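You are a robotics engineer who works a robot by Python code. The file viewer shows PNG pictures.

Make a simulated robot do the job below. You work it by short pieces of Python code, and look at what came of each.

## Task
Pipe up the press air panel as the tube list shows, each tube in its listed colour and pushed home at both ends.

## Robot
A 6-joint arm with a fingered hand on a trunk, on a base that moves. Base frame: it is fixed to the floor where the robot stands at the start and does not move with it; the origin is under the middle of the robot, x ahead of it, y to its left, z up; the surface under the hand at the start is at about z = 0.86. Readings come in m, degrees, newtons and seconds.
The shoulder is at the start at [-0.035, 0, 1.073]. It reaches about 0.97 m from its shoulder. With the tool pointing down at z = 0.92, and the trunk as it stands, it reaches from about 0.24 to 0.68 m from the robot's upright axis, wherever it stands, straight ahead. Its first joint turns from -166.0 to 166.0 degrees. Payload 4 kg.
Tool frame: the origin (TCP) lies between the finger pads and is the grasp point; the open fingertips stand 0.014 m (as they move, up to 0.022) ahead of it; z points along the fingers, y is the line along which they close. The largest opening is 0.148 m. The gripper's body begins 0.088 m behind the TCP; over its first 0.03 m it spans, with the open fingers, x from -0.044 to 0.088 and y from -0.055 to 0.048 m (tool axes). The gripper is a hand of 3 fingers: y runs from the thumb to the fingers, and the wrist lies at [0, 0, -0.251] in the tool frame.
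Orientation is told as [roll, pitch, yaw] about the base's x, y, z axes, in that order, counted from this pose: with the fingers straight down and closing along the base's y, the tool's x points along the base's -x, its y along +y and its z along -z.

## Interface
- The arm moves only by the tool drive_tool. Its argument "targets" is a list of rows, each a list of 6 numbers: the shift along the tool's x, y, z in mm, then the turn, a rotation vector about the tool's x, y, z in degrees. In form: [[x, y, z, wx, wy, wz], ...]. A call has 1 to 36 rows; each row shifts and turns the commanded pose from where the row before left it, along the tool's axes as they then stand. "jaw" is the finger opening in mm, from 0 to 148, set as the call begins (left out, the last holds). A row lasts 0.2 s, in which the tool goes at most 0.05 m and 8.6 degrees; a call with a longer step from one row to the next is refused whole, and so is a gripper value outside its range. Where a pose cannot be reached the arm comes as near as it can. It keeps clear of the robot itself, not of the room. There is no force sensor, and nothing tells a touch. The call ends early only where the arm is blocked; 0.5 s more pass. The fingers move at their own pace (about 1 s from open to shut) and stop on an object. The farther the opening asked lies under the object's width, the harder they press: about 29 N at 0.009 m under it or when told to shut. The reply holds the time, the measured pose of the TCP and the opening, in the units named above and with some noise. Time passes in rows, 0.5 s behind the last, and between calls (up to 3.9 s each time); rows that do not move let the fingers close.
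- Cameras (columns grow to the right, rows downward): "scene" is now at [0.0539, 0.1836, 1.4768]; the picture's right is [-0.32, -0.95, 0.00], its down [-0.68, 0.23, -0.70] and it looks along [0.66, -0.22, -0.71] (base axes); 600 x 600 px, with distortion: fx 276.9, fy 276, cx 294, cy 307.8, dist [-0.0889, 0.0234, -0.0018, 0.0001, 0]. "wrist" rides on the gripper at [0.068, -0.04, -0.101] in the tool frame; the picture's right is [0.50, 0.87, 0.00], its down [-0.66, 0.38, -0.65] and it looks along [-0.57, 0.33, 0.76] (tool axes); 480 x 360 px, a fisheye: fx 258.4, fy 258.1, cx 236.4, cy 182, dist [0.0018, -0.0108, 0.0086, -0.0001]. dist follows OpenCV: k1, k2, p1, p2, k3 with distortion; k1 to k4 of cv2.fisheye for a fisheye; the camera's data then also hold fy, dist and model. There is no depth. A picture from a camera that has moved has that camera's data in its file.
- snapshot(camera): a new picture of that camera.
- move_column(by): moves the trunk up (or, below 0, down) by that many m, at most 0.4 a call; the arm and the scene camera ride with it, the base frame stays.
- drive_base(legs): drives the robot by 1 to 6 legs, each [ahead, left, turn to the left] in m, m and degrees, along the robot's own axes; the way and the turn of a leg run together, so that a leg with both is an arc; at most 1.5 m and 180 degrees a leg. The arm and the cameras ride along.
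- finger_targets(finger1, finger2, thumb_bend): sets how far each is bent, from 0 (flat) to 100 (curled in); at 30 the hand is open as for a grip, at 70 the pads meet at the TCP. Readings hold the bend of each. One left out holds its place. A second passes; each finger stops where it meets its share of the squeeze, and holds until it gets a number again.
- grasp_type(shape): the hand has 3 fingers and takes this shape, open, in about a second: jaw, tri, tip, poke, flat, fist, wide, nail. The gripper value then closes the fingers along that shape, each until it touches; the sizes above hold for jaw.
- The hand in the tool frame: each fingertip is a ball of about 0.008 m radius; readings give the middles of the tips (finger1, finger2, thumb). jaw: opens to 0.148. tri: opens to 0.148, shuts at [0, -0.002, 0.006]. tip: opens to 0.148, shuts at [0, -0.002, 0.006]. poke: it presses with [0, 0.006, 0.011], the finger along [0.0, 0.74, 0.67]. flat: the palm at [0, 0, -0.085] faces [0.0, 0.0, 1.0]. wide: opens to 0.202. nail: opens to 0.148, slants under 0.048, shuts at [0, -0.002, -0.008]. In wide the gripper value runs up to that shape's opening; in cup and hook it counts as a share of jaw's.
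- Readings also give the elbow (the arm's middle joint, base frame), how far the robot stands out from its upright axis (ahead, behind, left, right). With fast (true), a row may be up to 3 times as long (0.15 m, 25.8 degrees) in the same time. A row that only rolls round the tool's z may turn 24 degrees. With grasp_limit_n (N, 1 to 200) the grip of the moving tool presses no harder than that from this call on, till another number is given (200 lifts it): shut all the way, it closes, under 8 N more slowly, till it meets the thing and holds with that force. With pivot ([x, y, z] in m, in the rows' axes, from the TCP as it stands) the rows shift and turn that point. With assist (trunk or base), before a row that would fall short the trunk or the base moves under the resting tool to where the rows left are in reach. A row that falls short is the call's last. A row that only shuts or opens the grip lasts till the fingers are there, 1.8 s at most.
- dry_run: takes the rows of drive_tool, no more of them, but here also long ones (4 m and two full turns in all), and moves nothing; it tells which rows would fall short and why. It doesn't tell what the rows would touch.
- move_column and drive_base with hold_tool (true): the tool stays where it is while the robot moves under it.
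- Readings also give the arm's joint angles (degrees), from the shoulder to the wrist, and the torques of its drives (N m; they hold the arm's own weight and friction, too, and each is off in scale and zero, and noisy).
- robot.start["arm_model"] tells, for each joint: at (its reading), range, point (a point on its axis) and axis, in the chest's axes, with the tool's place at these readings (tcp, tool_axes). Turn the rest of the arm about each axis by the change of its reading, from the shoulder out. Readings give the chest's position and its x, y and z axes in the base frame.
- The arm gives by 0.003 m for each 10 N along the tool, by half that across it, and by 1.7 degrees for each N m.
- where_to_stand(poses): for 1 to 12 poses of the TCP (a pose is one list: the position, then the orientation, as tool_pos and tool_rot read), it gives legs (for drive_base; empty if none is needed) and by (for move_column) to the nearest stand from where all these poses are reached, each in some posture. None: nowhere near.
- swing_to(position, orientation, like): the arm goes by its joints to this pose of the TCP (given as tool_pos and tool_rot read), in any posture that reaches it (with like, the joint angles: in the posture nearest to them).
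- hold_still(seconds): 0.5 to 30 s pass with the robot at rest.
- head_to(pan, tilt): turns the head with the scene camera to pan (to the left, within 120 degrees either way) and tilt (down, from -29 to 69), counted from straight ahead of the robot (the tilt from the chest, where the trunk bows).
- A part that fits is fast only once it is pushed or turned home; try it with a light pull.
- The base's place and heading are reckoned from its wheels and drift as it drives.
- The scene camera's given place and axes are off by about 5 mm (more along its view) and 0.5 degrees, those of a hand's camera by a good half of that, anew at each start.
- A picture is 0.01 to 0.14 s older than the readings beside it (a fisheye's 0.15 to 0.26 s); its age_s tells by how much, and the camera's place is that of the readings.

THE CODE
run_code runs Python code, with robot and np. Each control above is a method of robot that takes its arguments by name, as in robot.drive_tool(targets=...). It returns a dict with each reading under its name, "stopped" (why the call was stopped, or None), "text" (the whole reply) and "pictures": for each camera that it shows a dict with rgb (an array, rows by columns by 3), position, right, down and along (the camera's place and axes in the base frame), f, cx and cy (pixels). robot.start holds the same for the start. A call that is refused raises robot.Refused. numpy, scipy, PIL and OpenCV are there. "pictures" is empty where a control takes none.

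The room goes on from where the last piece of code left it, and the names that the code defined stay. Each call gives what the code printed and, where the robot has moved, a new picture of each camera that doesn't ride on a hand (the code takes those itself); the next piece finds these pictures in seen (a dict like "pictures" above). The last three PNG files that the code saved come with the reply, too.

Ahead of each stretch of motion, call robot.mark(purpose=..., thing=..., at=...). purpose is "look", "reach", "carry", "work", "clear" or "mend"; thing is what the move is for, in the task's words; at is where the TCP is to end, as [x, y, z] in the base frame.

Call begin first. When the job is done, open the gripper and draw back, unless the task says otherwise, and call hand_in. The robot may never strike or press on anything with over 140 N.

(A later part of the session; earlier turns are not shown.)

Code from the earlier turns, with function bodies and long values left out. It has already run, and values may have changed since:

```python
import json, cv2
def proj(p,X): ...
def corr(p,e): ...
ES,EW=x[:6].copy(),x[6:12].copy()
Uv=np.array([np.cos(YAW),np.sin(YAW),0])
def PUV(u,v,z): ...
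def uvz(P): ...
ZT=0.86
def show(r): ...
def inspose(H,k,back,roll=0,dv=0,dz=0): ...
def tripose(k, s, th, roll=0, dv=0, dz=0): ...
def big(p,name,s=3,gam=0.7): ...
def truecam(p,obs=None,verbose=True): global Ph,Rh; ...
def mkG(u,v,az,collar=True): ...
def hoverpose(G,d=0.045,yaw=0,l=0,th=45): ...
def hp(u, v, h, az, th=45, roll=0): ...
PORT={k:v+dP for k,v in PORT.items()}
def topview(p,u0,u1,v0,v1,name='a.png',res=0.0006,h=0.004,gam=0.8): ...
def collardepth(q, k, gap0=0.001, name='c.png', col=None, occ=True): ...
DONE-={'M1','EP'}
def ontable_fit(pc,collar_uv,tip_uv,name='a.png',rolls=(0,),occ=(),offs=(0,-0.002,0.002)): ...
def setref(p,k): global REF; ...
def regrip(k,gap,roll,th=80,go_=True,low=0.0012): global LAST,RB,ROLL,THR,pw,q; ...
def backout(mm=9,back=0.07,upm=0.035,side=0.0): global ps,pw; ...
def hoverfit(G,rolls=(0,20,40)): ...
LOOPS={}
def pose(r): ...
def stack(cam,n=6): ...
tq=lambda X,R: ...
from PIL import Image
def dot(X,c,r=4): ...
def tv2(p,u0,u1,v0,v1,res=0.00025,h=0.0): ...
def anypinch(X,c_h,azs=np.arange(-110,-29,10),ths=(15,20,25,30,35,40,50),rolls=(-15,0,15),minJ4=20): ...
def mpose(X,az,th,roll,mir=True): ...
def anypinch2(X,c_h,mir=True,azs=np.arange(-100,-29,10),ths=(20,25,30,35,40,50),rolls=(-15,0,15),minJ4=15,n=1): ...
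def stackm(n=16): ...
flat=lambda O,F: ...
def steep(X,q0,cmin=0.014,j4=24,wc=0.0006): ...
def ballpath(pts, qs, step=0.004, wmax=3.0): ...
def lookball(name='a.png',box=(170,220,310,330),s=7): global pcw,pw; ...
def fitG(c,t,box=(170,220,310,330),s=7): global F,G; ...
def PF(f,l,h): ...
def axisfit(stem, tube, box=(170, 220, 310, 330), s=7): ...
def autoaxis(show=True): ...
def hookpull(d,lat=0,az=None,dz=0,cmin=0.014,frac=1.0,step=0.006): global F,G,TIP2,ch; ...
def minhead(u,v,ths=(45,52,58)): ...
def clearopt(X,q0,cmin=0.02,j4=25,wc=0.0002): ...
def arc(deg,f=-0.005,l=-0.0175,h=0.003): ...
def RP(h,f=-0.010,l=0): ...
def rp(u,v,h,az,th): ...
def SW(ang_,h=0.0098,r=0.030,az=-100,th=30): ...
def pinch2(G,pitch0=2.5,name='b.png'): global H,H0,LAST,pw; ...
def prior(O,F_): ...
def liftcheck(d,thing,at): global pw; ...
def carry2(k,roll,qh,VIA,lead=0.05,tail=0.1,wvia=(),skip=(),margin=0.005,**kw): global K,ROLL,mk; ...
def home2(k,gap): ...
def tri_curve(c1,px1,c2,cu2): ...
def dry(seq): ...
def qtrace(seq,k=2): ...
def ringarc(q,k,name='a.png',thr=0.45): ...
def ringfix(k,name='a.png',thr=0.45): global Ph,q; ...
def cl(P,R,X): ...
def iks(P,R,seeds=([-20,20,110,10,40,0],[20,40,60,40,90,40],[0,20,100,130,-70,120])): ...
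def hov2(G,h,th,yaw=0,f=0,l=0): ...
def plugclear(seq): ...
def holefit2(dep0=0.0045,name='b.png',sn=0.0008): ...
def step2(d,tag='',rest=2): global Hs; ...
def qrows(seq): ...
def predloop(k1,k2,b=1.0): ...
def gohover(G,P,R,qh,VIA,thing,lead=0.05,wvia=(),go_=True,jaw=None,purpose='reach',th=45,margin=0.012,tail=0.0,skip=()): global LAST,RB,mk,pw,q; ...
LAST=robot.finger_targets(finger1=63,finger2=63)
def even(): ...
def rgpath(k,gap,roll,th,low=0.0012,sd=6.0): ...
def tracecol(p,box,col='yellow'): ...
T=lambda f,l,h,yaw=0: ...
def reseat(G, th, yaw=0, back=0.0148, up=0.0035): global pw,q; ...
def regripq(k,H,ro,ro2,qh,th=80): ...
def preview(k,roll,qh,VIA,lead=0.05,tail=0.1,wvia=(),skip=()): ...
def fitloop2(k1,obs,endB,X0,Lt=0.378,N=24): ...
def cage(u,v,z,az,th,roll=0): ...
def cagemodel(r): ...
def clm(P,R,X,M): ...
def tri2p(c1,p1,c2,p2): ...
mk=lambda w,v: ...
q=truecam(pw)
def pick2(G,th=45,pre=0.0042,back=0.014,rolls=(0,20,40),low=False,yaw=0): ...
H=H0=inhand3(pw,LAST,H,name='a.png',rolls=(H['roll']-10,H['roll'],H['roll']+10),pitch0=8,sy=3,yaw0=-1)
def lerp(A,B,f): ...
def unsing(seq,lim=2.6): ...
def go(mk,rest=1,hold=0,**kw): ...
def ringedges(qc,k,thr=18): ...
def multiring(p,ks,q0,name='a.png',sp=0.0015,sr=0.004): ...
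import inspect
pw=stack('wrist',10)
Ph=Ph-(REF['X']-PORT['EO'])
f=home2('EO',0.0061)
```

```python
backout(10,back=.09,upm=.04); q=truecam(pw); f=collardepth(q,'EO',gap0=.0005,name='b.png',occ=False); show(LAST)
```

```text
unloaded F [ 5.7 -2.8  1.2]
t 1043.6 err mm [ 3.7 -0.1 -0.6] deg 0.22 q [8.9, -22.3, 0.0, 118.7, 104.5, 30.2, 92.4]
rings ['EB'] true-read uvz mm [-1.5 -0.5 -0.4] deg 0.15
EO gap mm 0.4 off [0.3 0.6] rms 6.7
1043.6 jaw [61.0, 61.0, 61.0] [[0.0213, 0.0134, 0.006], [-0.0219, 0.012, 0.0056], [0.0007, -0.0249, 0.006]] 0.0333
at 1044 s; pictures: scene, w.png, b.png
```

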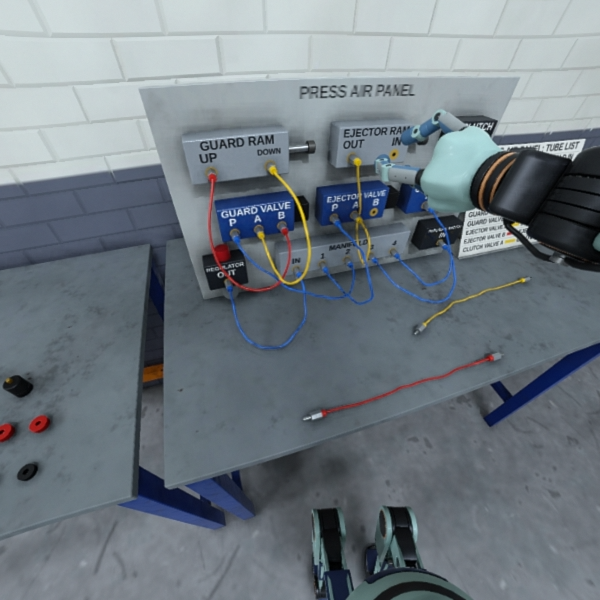

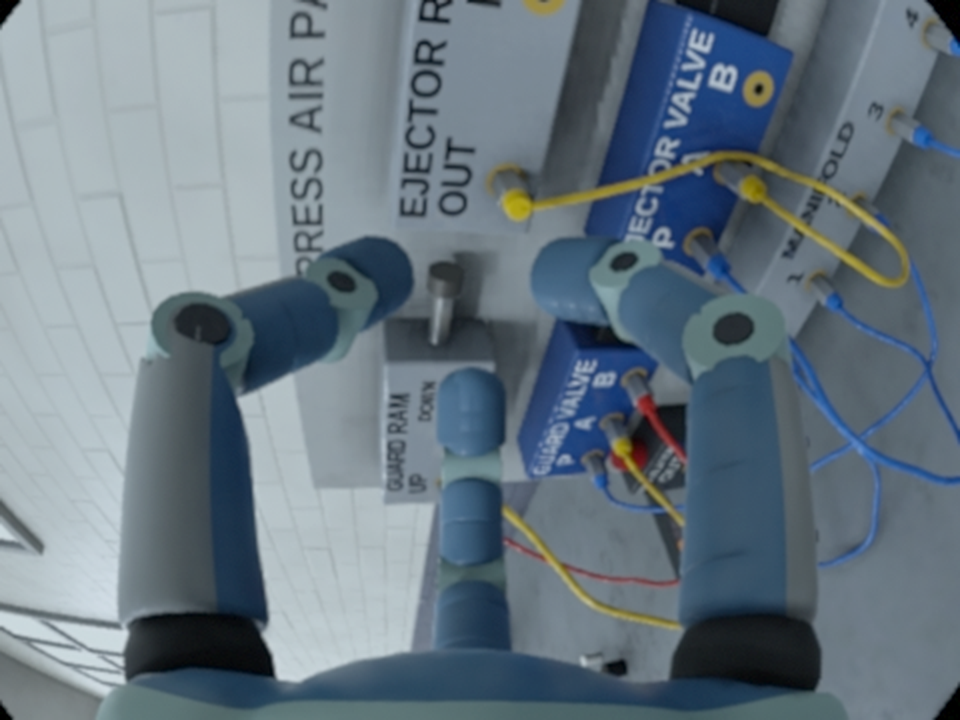

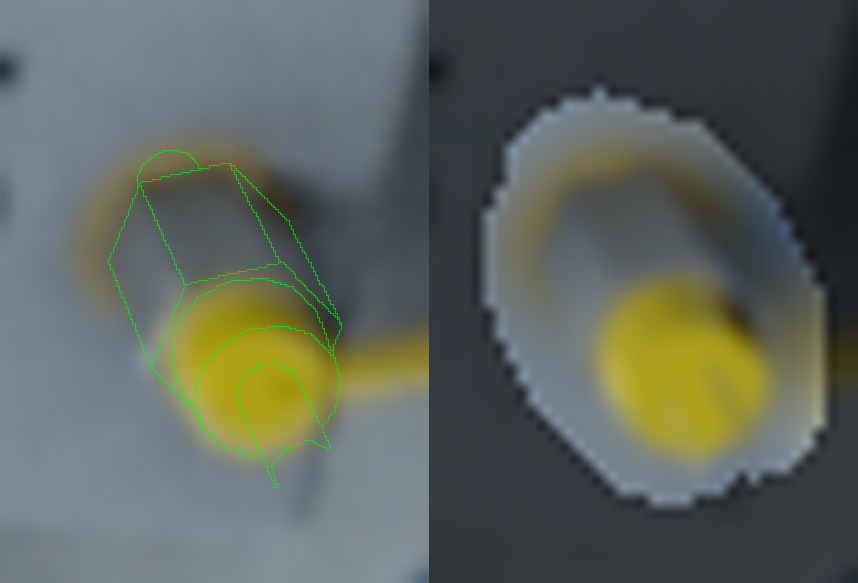

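```python
DONE.add('EO'); LOOPS.pop('EA-tail',None); print(list(LOOPS))
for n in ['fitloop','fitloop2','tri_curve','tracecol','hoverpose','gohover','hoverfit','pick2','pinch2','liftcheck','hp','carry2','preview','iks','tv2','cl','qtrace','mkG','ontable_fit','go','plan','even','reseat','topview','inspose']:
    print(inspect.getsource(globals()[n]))
ps=stack('scene',8); pw=stack('wrist',6); q=truecam(pw)
```

```text
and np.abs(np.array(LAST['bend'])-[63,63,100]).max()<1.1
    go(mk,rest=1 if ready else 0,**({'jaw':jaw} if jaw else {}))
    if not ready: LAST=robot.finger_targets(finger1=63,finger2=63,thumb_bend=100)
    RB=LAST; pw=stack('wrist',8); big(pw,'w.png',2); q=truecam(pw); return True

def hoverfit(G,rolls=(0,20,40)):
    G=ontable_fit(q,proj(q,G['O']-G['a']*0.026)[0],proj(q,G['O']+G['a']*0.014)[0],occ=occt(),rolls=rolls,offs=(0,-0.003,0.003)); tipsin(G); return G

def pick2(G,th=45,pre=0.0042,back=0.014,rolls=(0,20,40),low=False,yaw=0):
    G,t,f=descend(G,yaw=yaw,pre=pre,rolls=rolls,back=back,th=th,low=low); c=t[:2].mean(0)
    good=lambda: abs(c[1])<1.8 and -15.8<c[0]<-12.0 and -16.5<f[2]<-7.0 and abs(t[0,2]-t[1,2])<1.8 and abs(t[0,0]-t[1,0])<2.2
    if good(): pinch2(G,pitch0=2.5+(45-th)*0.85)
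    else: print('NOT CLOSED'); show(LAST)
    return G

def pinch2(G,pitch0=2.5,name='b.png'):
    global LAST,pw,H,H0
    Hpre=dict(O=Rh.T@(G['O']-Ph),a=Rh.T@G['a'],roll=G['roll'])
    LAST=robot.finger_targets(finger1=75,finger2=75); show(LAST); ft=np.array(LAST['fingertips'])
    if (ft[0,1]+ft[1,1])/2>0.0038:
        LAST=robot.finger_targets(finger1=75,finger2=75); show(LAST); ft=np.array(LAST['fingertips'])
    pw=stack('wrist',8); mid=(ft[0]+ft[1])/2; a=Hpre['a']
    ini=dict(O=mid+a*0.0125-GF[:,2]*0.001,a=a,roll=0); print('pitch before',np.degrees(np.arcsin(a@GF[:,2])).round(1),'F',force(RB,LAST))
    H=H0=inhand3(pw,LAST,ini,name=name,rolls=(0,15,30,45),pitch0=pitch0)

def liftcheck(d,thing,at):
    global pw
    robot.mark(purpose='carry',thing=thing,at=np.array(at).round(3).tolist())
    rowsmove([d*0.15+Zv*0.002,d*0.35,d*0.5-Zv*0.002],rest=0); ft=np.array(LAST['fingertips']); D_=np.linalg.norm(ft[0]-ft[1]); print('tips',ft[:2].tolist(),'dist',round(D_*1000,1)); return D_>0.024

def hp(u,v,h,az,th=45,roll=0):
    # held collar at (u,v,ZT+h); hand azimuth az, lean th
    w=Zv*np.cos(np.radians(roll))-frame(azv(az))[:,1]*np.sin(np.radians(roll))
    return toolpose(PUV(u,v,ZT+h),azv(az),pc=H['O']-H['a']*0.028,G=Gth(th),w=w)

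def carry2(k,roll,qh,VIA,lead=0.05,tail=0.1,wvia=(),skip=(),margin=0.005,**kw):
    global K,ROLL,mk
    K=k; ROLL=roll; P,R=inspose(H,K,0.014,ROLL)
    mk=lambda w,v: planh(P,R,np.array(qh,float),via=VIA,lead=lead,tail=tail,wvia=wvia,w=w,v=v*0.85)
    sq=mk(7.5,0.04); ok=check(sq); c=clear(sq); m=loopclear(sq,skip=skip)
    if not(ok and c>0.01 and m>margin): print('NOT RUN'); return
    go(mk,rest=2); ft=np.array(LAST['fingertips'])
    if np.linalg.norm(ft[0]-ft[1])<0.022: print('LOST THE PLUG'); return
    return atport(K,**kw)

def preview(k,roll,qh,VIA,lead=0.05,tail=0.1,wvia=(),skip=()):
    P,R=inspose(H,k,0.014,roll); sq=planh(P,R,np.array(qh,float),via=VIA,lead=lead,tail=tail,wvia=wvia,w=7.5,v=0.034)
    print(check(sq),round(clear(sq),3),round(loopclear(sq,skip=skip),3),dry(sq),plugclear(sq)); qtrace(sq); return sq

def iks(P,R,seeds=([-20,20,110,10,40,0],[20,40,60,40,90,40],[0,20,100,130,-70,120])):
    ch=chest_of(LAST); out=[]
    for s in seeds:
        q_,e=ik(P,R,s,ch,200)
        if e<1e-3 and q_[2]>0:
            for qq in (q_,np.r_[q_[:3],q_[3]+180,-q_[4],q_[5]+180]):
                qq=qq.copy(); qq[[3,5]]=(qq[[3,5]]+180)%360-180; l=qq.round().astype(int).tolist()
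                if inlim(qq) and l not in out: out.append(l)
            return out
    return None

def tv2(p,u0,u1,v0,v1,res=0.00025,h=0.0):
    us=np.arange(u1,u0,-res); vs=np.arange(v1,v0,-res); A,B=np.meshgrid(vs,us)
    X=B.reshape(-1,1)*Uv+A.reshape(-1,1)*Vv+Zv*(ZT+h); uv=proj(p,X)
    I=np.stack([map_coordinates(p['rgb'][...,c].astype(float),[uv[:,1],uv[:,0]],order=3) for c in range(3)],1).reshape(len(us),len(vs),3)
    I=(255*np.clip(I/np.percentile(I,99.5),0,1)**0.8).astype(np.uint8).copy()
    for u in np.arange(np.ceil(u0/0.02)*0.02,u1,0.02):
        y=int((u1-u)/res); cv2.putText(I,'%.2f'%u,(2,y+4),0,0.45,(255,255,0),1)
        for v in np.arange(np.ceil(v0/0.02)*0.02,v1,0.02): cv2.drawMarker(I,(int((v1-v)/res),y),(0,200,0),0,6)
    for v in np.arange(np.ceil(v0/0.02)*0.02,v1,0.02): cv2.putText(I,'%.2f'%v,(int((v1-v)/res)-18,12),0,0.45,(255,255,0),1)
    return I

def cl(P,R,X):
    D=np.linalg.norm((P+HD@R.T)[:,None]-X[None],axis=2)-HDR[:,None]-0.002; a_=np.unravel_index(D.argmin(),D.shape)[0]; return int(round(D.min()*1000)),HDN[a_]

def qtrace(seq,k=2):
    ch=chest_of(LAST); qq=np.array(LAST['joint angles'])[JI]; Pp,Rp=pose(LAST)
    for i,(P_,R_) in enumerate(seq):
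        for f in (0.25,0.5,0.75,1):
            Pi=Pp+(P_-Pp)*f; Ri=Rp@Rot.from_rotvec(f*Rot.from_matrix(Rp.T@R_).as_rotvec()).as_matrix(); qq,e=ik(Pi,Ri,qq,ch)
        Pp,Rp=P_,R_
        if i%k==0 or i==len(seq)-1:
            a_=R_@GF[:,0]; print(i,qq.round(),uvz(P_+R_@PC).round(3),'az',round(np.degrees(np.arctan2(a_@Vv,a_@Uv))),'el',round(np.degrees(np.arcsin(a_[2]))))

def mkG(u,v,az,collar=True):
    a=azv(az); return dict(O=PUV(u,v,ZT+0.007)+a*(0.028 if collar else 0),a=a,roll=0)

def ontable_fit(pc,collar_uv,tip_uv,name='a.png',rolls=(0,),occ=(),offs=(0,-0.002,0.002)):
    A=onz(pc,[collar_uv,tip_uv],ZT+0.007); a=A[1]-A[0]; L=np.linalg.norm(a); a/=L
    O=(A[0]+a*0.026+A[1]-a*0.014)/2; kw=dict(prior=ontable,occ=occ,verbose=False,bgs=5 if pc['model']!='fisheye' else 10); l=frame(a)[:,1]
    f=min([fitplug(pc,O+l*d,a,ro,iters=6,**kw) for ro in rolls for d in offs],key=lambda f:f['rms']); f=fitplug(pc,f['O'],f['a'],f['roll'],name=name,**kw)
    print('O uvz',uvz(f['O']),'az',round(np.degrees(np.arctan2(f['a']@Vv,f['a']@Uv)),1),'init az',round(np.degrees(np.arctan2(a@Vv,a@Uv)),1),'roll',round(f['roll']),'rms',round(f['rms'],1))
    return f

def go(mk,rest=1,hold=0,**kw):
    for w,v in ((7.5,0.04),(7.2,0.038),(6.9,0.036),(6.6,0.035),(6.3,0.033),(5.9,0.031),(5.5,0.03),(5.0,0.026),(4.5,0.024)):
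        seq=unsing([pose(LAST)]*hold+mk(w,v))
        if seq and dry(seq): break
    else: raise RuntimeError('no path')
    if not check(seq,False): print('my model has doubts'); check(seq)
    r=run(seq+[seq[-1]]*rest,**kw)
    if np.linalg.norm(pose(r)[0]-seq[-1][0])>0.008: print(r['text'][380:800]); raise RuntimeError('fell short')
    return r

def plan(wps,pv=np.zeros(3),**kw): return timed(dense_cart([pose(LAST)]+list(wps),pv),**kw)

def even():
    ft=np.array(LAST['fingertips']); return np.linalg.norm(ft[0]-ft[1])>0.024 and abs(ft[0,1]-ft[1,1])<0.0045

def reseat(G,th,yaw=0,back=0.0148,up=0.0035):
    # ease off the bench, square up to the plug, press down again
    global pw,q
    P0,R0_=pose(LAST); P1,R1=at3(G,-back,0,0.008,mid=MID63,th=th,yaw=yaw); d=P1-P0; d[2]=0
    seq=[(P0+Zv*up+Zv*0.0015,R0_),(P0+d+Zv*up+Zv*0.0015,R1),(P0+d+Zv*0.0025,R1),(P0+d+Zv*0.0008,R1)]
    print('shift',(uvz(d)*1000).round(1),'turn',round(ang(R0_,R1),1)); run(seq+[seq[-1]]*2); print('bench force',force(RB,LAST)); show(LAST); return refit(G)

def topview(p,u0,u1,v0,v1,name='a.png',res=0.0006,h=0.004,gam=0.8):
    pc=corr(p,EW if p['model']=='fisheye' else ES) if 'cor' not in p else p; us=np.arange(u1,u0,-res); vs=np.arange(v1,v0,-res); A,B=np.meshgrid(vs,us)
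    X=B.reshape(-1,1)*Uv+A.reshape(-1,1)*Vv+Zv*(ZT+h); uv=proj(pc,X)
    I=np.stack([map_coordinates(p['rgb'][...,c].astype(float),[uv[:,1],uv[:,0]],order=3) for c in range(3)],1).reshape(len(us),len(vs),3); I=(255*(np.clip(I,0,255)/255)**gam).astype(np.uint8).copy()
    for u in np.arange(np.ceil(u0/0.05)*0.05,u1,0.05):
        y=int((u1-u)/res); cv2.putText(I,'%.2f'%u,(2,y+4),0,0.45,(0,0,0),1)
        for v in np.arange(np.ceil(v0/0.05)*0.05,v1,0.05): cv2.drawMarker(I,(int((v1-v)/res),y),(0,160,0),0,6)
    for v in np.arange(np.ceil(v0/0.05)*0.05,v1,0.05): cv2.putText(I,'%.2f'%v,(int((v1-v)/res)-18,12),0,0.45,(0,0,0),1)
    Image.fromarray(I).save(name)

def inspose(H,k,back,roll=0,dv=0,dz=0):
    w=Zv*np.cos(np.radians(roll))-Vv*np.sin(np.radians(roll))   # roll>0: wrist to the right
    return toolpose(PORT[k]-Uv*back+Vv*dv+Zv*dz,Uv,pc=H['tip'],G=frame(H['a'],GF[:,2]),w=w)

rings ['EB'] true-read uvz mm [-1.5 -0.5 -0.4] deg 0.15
at 1044 s; pictures: none, as the robot has not moved
```

```python
print(list(LOOPS))
topview(ps,0.24,0.62,-0.68,0.15,name='a.png',res=0.0007)
Image.fromarray(cv2.resize(ps['rgb'][140:320,300:480],None,fx=5,fy=5,interpolation=cv2.INTER_CUBIC)).save('b.png'); big(pw,'w.png',2)
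```

```text
['EP-M1', 'M2-GP', 'REG-MIN', 'M3-PS', 'M4-CP', 'GA-GD', 'GB-GU']
at 1044 s; pictures: a.png, b.png, w.png
```

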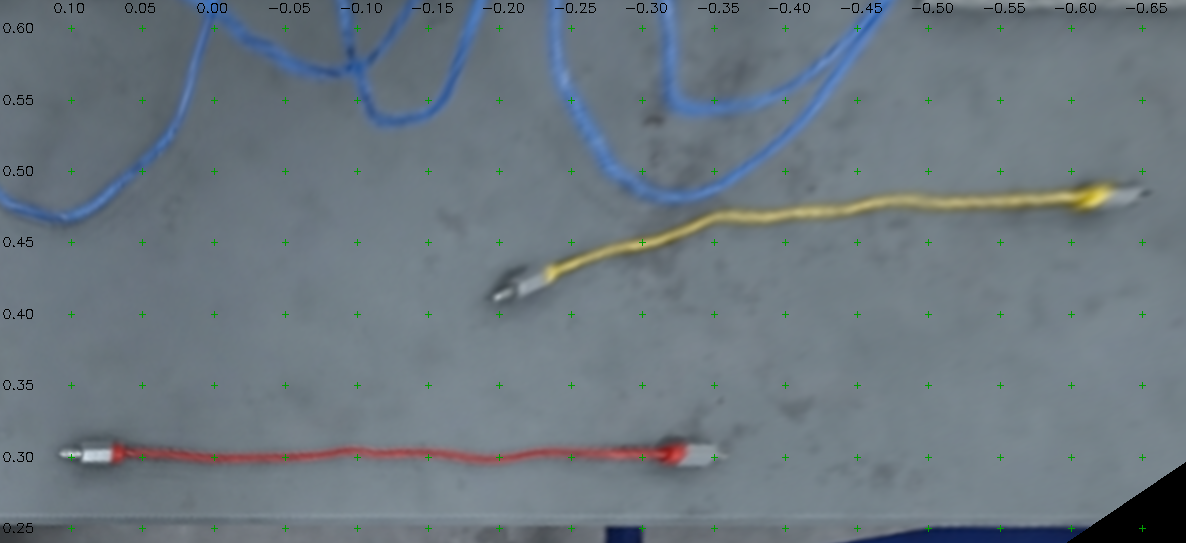

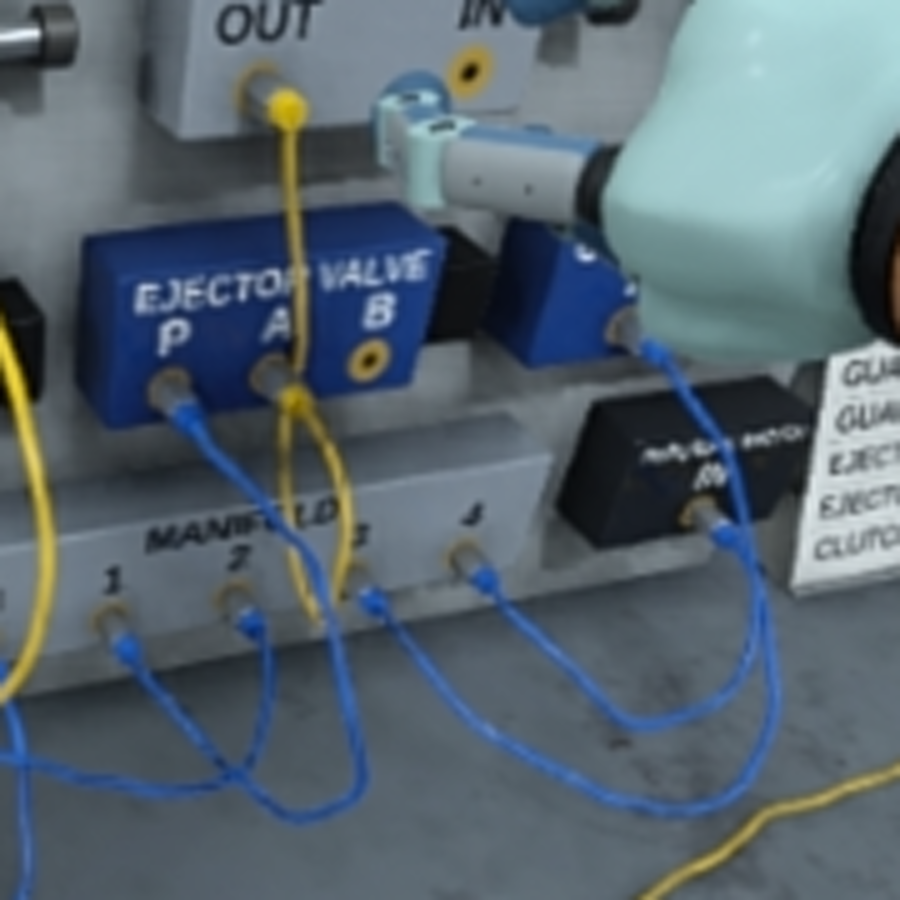

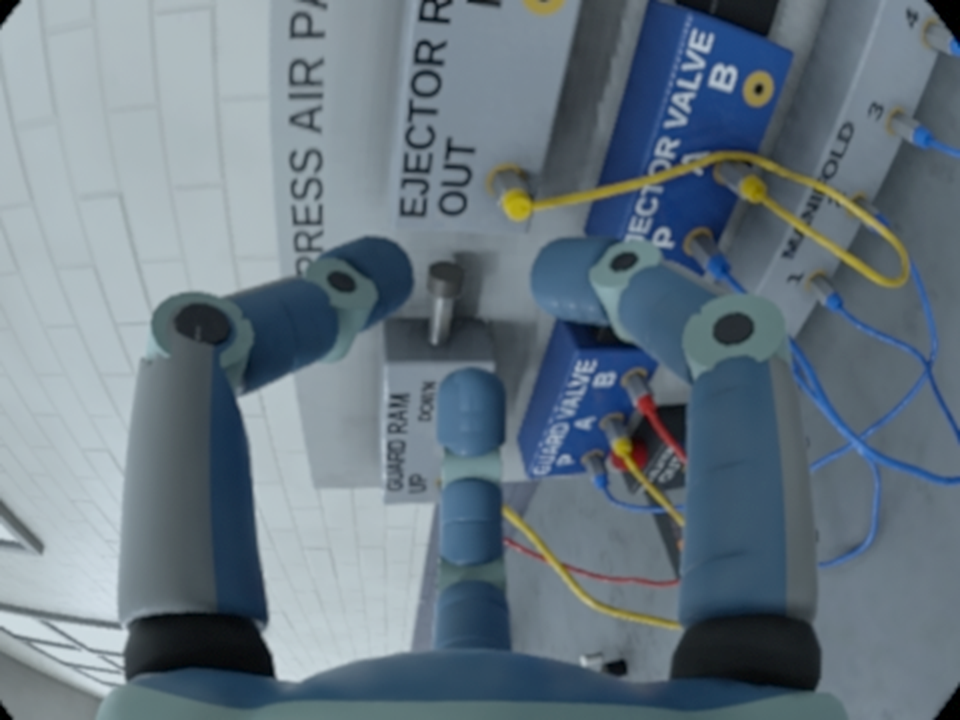

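```python
cs_=corr(ps,ES)
sc=np.array([(295,402),(285,430),(287,520),(300,580),(318,618),(340,585),(348,520),(335,450),(312,408),(300,340),(297,250),(290,170),(287,125)],float); sc=(sc+0.5)/5-0.5+[300,140]
wr=np.array([(760,194),(800,222),(850,258),(890,284),(905,275),(903,250),(870,215),(820,188),(770,165),(735,156),(700,163),(640,183),(580,198),(530,205)],float)/2
best=None
for X0 in ([PUV(.575,-.105,1.02),PUV(.57,-.11,.96),PUV(.58,-.135,.99),PUV(.59,-.125,1.06),PUV(.59,-.10,1.12)],[PUV(.56,-.10,1.03),PUV(.53,-.11,.98),PUV(.56,-.135,1.0),PUV(.59,-.125,1.06),PUV(.59,-.10,1.12)]):
    X=fitloop2('EA',[(cs_,sc),(q,wr)],PORT['EO']-Uv*0.029,X0); print(uvz(X)[::2].round(3).tolist())
LOOPS['EA-EO']=LOOPS.pop('EA-tail')
J=cv2.resize(ps['rgb'][140:320,300:480],None,fx=4,fy=4,interpolation=cv2.INTER_CUBIC).copy()
for k_,L_ in LOOPS.items(): cv2.polylines(J,[((proj(cs_,L_)-[300,140]+.5)*4).astype(np.int32)],False,(255,0,0),1)
J2=cv2.resize(pw['rgb'],None,fx=2,fy=2,interpolation=cv2.INTER_CUBIC).copy()
for k_,L_ in LOOPS.items(): cv2.polylines(J2,[((proj(q,L_)+.5)*2).astype(np.int32)],False,(255,0,0),1)
Image.fromarray(np.concatenate([J,J2],1)).save('a.png'); print({k:uvz(PORT[k]).round(3).tolist() for k in ('EP','EA','EB','EO','EI')})
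```

```text
[[0.59, -0.107, 1.062], [0.581, -0.101, 1.033], [0.559, -0.098, 1.011], [0.547, -0.095, 0.984], [0.551, -0.107, 0.964], [0.555, -0.119, 0.992], [0.566, -0.124, 1.021], [0.587, -0.123, 1.044], [0.609, -0.119, 1.065], [0.608, -0.109, 1.094], [0.6, -0.099, 1.123], [0.596, -0.089, 1.152], [0.592, -0.082, 1.182]]
[[0.59, -0.107, 1.062], [0.581, -0.101, 1.033], [0.558, -0.098, 1.01], [0.534, -0.101, 0.99], [0.54, -0.102, 0.971], [0.554, -0.119, 0.991], [0.566, -0.124, 1.02], [0.587, -0.123, 1.043], [0.609, -0.119, 1.064], [0.608, -0.109, 1.094], [0.601, -0.099, 1.122], [0.596, -0.089, 1.152], [0.592, -0.082, 1.182]]
{'EP': [0.621, -0.059, 1.062], 'EA': [0.621, -0.107, 1.062], 'EB': [0.621, -0.155, 1.062], 'EO': [0.621, -0.082, 1.182], 'EI': [0.621, -0.172, 1.182]}
at 1044 s; pictures: a.png
```

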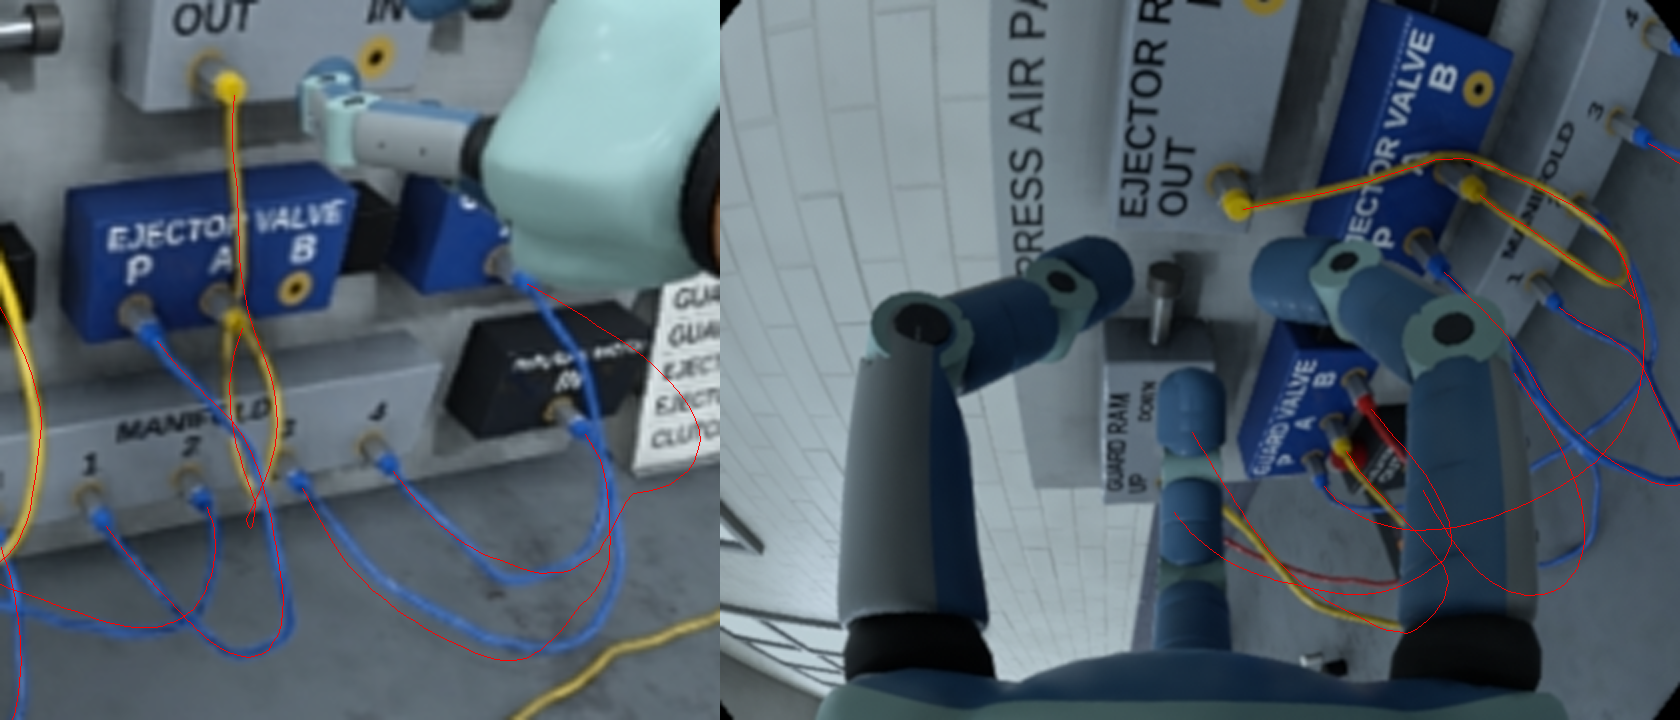

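```python
COL='red'; THING='red tube EJECTOR VALVE B - EJECTOR RAM IN'
XL=np.concatenate(list(LOOPS.values()))
for u in (0.30,0.33,0.36):
  for v in (-0.16,-0.20,-0.24,-0.28):
    o=[]
    for az in (-75,-90,-105):
        G_=mkG(u,v,az); P,R=hoverpose(G_,0,th=39); P2,R2=hoverpose(G_,0.045,th=39); r_=iks(P,R); r2=iks(P2,R2)
        o.append((az,r_[0] if r_ else None,bool(r2),cl(P,R,XL)[0]))
    print(u,v,round(np.linalg.norm(PUV(u,v,ZT+.007)-PORT['EB']+Uv*.028),3),o)
G=mkG(.303,.068,90); G=ontable_fit(cs_,proj(cs_,G['O']-G['a']*0.026)[0],proj(cs_,G['O']+G['a']*0.014)[0])
P,R=hoverpose(G,.045,th=39); print(iks(P,R),iks(*hoverpose(G,0,th=39)),cl(P,R,XL))
```

```text
0.3 -0.16 0.351 [(-75, [-11, -8, 139, -67, 42, -57], True, 110), (-90, [-12, -3, 133, -58, 51, -52], True, 94), (-105, [-12, 1, 127, -49, 60, -47], True, 75)]
0.3 -0.2 0.354 [(-75, [-2, -7, 138, -69, 36, -62], True, 125), (-90, [-5, -2, 132, -60, 47, -56], True, 102), (-105, [-5, 2, 126, -51, 56, -51], True, 69)]
0.3 -0.24 0.361 [(-75, [5, -5, 136, -70, 31, -66], True, 136), (-90, [2, -1, 130, -61, 42, -61], True, 106), (-105, [1, 3, 124, -52, 52, -55], True, 77)]
0.3 -0.28 0.373 [(-75, [12, -3, 133, -71, 26, -71], True, 129), (-90, [9, 1, 128, -61, 38, -66], True, 120), (-105, [7, 5, 121, -53, 49, -60], True, 95)]
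0.33 -0.16 0.327 [(-75, [-11, -4, 134, -66, 43, -59], True, 82), (-90, [-13, 1, 128, -57, 53, -53], True, 65), (-105, [-12, 5, 121, -48, 61, -48], True, 46)]
0.33 -0.2 0.33 [(-75, [-4, -3, 133, -67, 38, -63], True, 97), (-90, [-6, 1, 127, -58, 48, -58], True, 75), (-105, [-6, 6, 120, -50, 58, -52], True, 44)]
0.33 -0.24 0.338 [(-75, [3, -2, 131, -68, 33, -68], True, 108), (-90, [1, 2, 125, -59, 44, -62], True, 80), (-105, [0, 7, 118, -51, 55, -57], True, 53)]
0.33 -0.28 0.35 [(-75, [10, 0, 128, -68, 29, -72], True, 99), (-90, [7, 4, 123, -59, 41, -67], True, 90), (-105, [5, 8, 116, -51, 52, -61], True, 75)]
0.36 -0.16 0.303 [(-75, [-12, 0, 129, -64, 44, -61], True, 54), (-90, [-13, 4, 123, -55, 54, -55], True, 36), (-105, [-13, 9, 116, -47, 63, -49], True, 18)]
0.36 -0.2 0.306 [(-75, [-5, 1, 128, -65, 39, -65], True, 71), (-90, [-7, 5, 122, -56, 50, -59], True, 48), (-105, [-7, 9, 115, -49, 60, -54], True, 19)]
0.36 -0.24 0.315 [(-75, [2, 2, 126, -65, 35, -69], True, 79), (-90, [-1, 6, 120, -57, 46, -63], True, 56), (-105, [-2, 10, 113, -49, 57, -58], True, 32)]
0.36 -0.28 0.328 [(-75, [8, 4, 123, -65, 31, -74], True, 70), (-90, [5, 7, 117, -57, 43, -68], True, 61), (-105, [4, 12, 110, -50, 54, -62], True, 55)]
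O uvz [0.3017 0.0941 0.8684] az 91.1 init az 90.0 roll -34 rms 5.8
[[2, -4, 127, 41, 67, 46], [2, -4, 127, -139, -67, -134]] [[-3, -2, 131, 44, 59, 45], [-3, -2, 131, -136, -59, -135]] (64, 'cam')
at 1044 s; pictures: a.png
```

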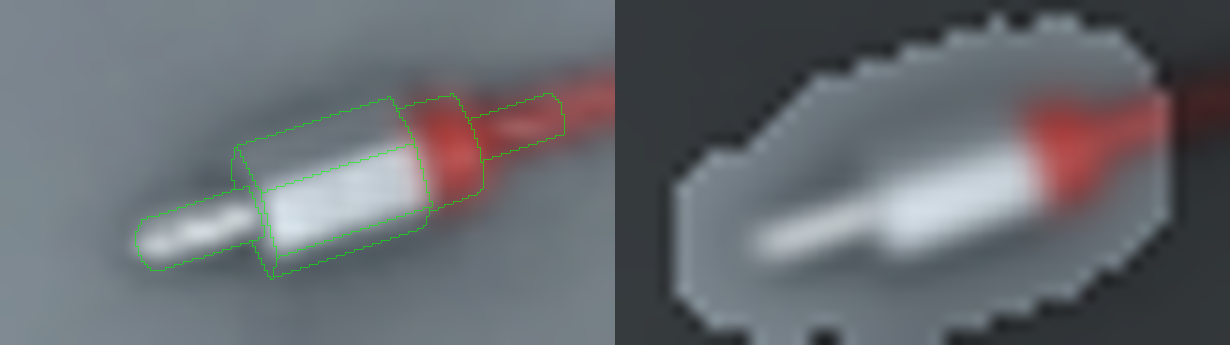

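```python
P,R=hoverpose(G,.045,th=39); print(uvz(pose(LAST)[0]))
VIA=[PUV(.42,-.06,1.19),PUV(.335,0.0,1.04)]
gohover(G,P,R,[2,-4,127,41,67,46],VIA,THING,lead=0.0,tail=0.1,th=39,go_=False)
```

```text
[ 0.4959 -0.0959  1.2217]
rows 19 ok True ikerr 0.0 qend [  2.  -4. 127.  41.  67.  46.] min [  2. -37. 119.  41.  30.  46.] max [ 17.  -4. 134. 104.  67.  92.] step [2. 5. 3. 5. 3. 3.] zmin 0.898 umax 0.5022
panel clearance mm 134.8 (0, 'f12')
loops 0.063
0 [  9. -23. 119. 104.  31.  91.] [ 0.495 -0.091  1.213] az -13 el 32
2 [ 12. -29. 124.  96.  35.  86.] [ 0.455 -0.076  1.205] az -1 el 33
4 [ 15. -34. 128.  87.  40.  80.] [ 0.418 -0.059  1.189] az 13 el 29
6 [ 17. -37. 131.  78.  45.  73.] [ 0.386 -0.041  1.155] az 25 el 21
8 [ 17. -36. 134.  69.  50.  67.] [ 0.36  -0.023  1.105] az 36 el 12
10 [ 16. -33. 134.  61.  55.  61.] [ 0.341 -0.006  1.055] az 48 el 3
12 [ 13. -27. 133.  53.  60.  56.] [0.326 0.01  1.015] az 60 el -4
14 [  9. -20. 130.  47.  63.  51.] [0.316 0.024 0.979] az 74 el -8
16 [  4. -11. 127.  41.  67.  46.] [0.308 0.039 0.943] az 88 el -9
18 [  2.  -4. 127.  41.  67.  46.] [0.302 0.054 0.907] az 91 el -6
at 1044 s; pictures: scene
```

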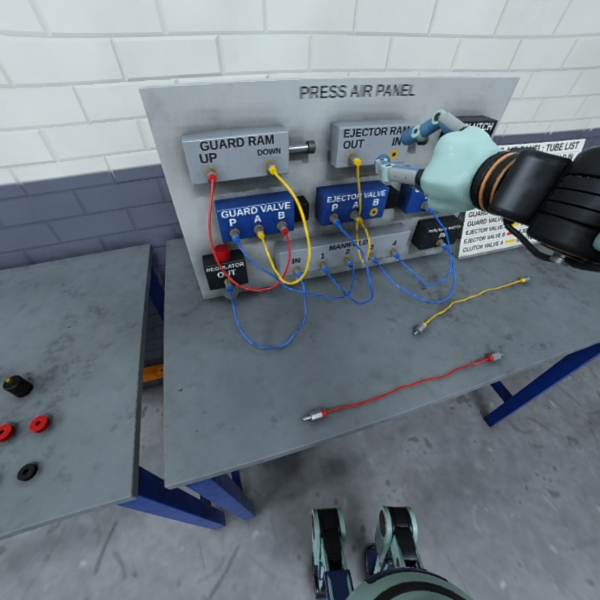

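```python
if gohover(G,P,R,[2,-4,127,41,67,46],VIA,THING,lead=0.0,tail=0.1,th=39): G=hoverfit(G)
```

```text
rows 19 ok True ikerr 0.0 qend [  2.  -4. 127.  41.  67.  46.] min [  2. -37. 119.  41.  30.  46.] max [ 17.  -4. 134. 104.  67.  92.] step [2. 5. 3. 5. 3. 3.] zmin 0.898 umax 0.5022
panel clearance mm 134.8 (0, 'f12')
loops 0.063
t 1047.8 err mm [-1.   0.9  2.2] deg 0.23 q [2.0, -4.8, 0.0, 127.2, 40.5, 67.2, 46.5]
rings [] true-read uvz mm [-1.5 -0.5 -1.2] deg 0.12
O uvz [0.3017 0.0947 0.8682] az 90.4 init az 91.1 roll 94 rms 4.6
tips in plug frame (fwd,left,up) [[-42.8, -15.9, 37.6], [-42.6, 19.3, 38.5]] hand yaw vs plug 0.6
at 1049 s; pictures: scene, w.png, a.png
```

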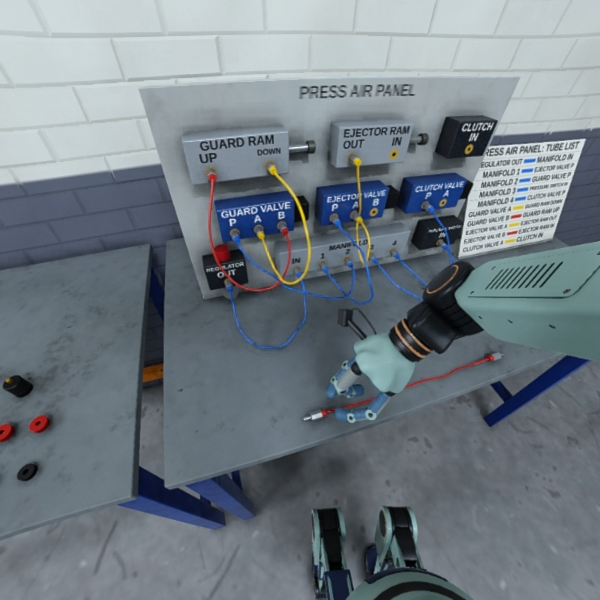

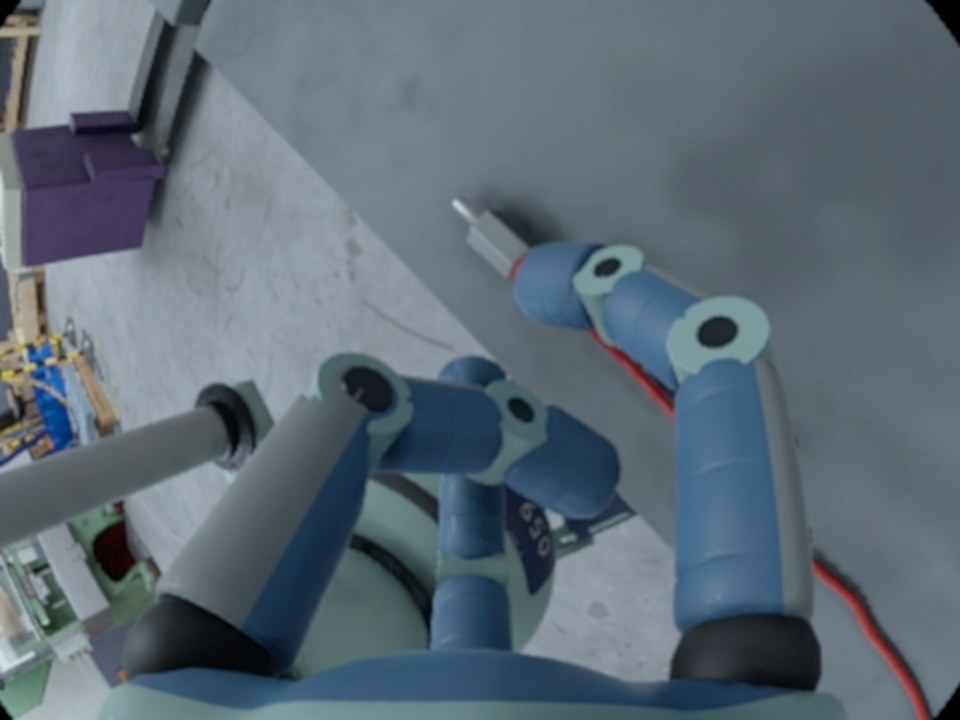

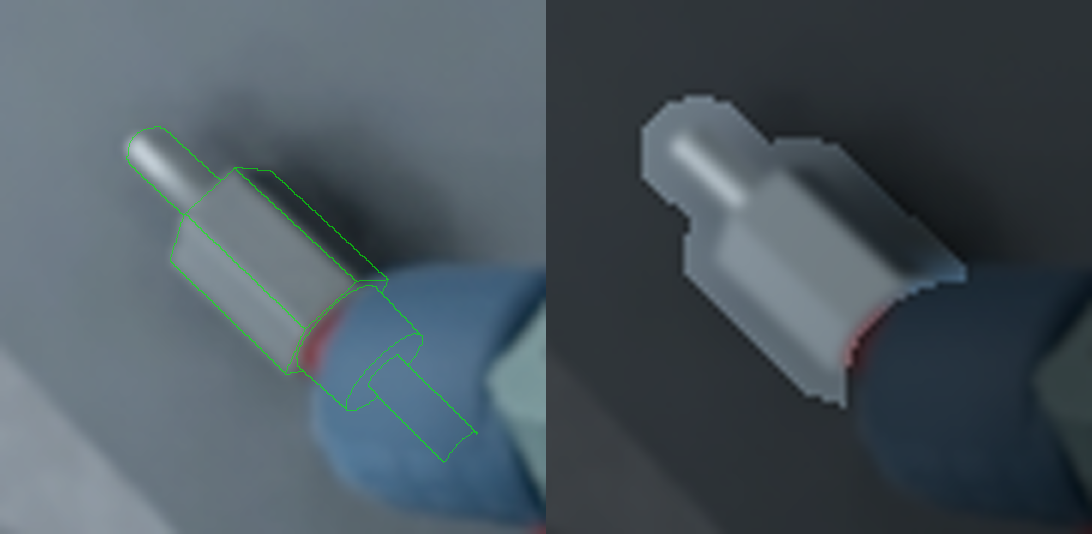

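```python
G=pick2(G,th=39); print('even',even())
```

```text
t 1051.1 err mm [-1.   0.7  1.6] deg 0.41 q [-3.0, -1.4, 0.0, 131.2, 44.9, 58.7, 44.3]
bench force [ -1.5  -1.8 -12.7]
rings [] true-read uvz mm [-0.4  0.8  1.4] deg 0.11
O uvz [0.305  0.0963 0.8685] az 88.4 init az 90.0 roll 8 rms 6.0
tips in plug frame (fwd,left,up) [[-12.5, -15.1, 1.5], [-13.0, 18.7, 0.3]] hand yaw vs plug 2.1
1051.9 fingers [67.0, 66.0, 100.0] [[0.0131, 0.0046, 0.0063], [-0.0144, 0.0047, 0.0064], [-0.0001, 0.0282, -0.0396]] 0.0372
1052.8 fingers [69.0, 67.0, 100.0] [[0.0119, 0.0014, 0.0054], [-0.0134, 0.0016, 0.0059], [0.0015, 0.0282, -0.0376]] 0.0374
pitch before 6.7 F [-0.6 -0.4  0.4]
pinch in plug frame mm [-11.3   0.3   0.5] yaw,pitch [0.8 6.3] roll 18 tip(G) [29.6  0.8  7.1] rms 7.55
even True
at 1053 s; pictures: scene, a.png, b.png
```

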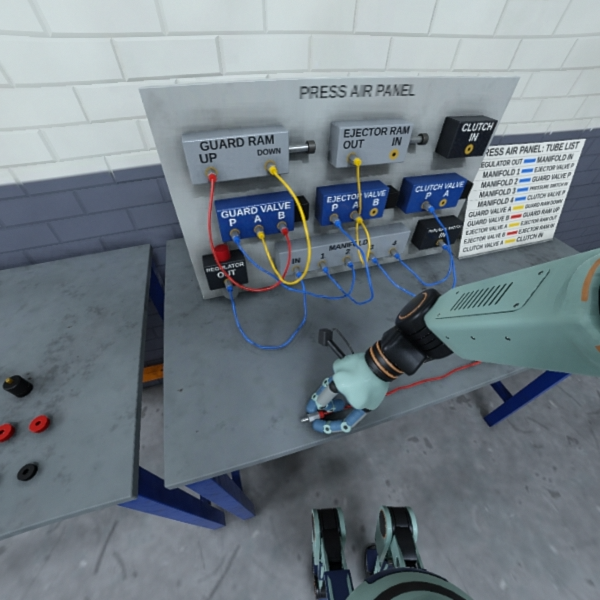

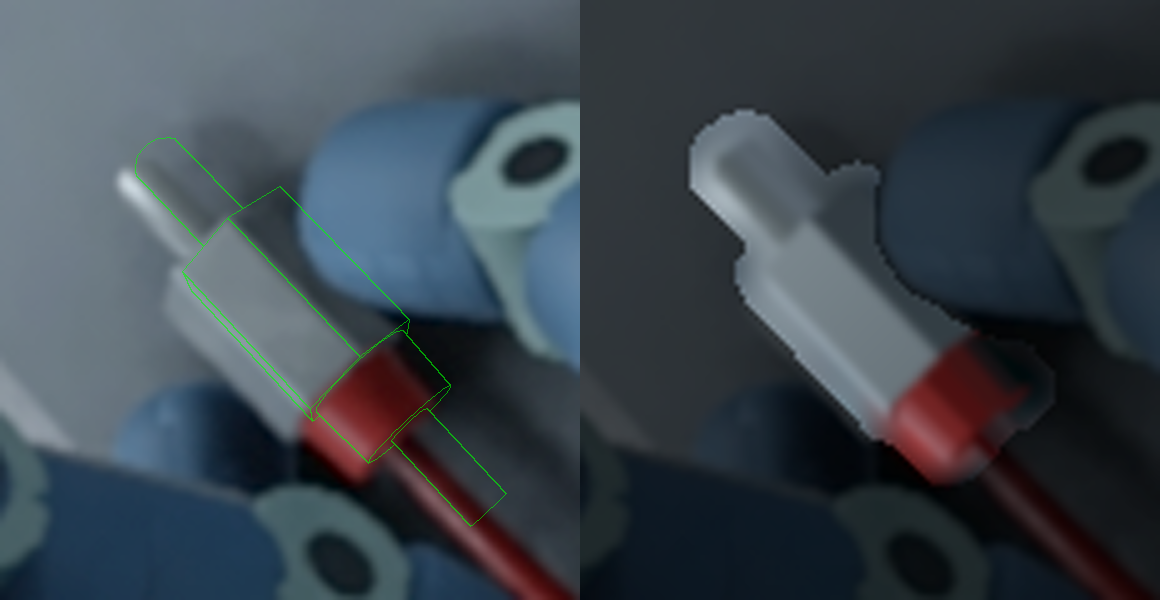

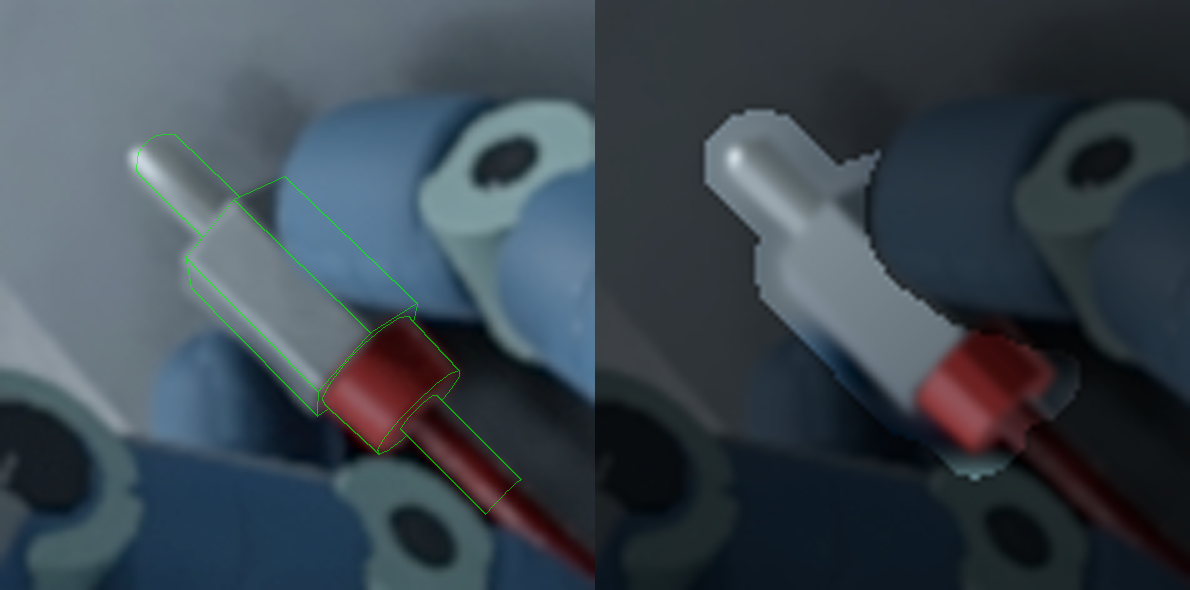

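```python
XL=np.concatenate(list(LOOPS.values()))
for ro in (10,20,30,40):
    P,R=inspose(H,'EB',-0.007,ro); r_=iks(P,R); print(ro,r_,{k:cl(P,R,L_) for k,L_ in LOOPS.items() if cl(P,R,L_)[0]<40})
    for ro2,th in ((ro,78),(ro+12,75)):
        P,R=tripose('EB',0.03,th,ro2)
        print('    tri',ro2,th,regripq('EB',H,ro,ro2,r_[0],th),{k:cl(P,R,L_) for k,L_ in LOOPS.items() if cl(P,R,L_)[0]<40})
for W_ in ((.345,.12,.02,85,39,-8),(.39,.165,.035,80,39,-15),(.40,.18,.035,80,39,-20)):
    P,R=hp(*W_); print(W_,iks(P,R),cl(P,R,XL))
```

```text
10 [[7, 10, 80, 31, 48, 146], [7, 10, 80, -149, -48, -34]] {'EA-EO': (8, 'f2')}
    tri 10 78 (np.float64(0.0), [7, 10, 80, 31, 48, 146], [10, 2, 118, 132, 40, 46], 'J5', np.float64(31.0), np.float64(132.0), '|J6|min', np.float64(29.0), 'J7', np.float64(46.0), np.float64(146.0), 'step', np.float64(4.0)) {'EP-M1': (35, 'f2'), 'EA-EO': (4, 'f2')}
    tri 22 75 (np.float64(0.0), [7, 10, 80, 31, 48, 146], [12, 2, 116, 122, 41, 67], 'J5', np.float64(31.0), np.float64(122.0), '|J6|min', np.float64(35.0), 'J7', np.float64(67.0), np.float64(146.0), 'step', np.float64(4.0)) {'EP-M1': (36, 'f2'), 'EA-EO': (8, 'f2')}
20 [[11, 12, 78, 42, 55, 143], [11, 12, 78, -138, -55, -37]] {'EA-EO': (9, 'f2')}
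    tri 20 78 (np.float64(0.0), [11, 12, 78, 42, 55, 143], [11, 2, 118, 129, 43, 58], 'J5', np.float64(42.0), np.float64(129.0), '|J6|min', np.float64(36.0), 'J7', np.float64(58.0), np.float64(143.0), 'step', np.float64(4.0)) {'EP-M1': (34, 'f2'), 'EA-EO': (6, 'f2')}
    tri 32 75 (np.float64(0.0), [11, 12, 78, 42, 55, 143], [13, 3, 115, 120, 45, 77], 'J5', np.float64(42.0), np.float64(120.0), '|J6|min', np.float64(42.0), 'J7', np.float64(77.0), np.float64(143.0), 'step', np.float64(3.0)) {'EP-M1': (39, 'f2'), 'EA-EO': (10, 'f2')}
30 [[14, 15, 76, 51, 61, 142], [14, 15, 76, -129, -61, -38]] {'EA-EO': (11, 'f2')}
    tri 30 78 (np.float64(0.0), [14, 15, 76, 51, 61, 142], [12, 3, 117, 127, 46, 69], 'J5', np.float64(51.0), np.float64(127.0), '|J6|min', np.float64(42.0), 'J7', np.float64(69.0), np.float64(142.0), 'step', np.float64(3.0)) {'EP-M1': (36, 'f2'), 'EA-EO': (10, 'f2')}
    tri 42 75 (np.float64(0.0), [14, 15, 76, 51, 61, 142], [15, 5, 115, 119, 49, 87], 'J5', np.float64(51.0), np.float64(119.0), '|J6|min', np.float64(48.0), 'J7', np.float64(87.0), np.float64(142.0), 'step', np.float64(3.0)) {'EA-EO': (13, 'f2')}
40 [[17, 18, 75, 59, 67, 142], [17, 18, 75, -121, -67, -38]] {'M4-CP': (26, 'cam'), 'EA-EO': (13, 'f2')}
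    tri 40 78 (np.float64(0.0), [17, 18, 75, 59, 67, 142], [13, 4, 117, 126, 49, 80], 'J5', np.float64(59.0), np.float64(126.0), '|J6|min', np.float64(48.0), 'J7', np.float64(80.0), np.float64(142.0), 'step', np.float64(3.0)) {'EA-EO': (12, 'f2')}
    tri 52 75 (np.float64(0.0), [17, 18, 75, 59, 67, 142], [15, 6, 115, 119, 53, 96], 'J5', np.float64(59.0), np.float64(119.0), '|J6|min', np.float64(53.0), 'J7', np.float64(96.0), np.float64(142.0), 'step', np.float64(2.0)) {'EA-EO': (16, 'f2')}
(0.345, 0.12, 0.02, 85, 39, -8) [[-12, -3, 132, 55, 46, 45], [-12, -3, 132, -125, -46, -135]] (48, 'cam')
(0.39, 0.165, 0.035, 80, 39, -15) [[-22, -2, 130, 63, 34, 46], [-22, -2, 130, -117, -34, -134]] (20, 'f1')
(0.4, 0.18, 0.035, 80, 39, -20) [[-25, -2, 131, 71, 28, 38], [-25, -2, 131, -109, -28, -142]] (19, 'f1')
at 1053 s; pictures: none, as the robot has not moved
```

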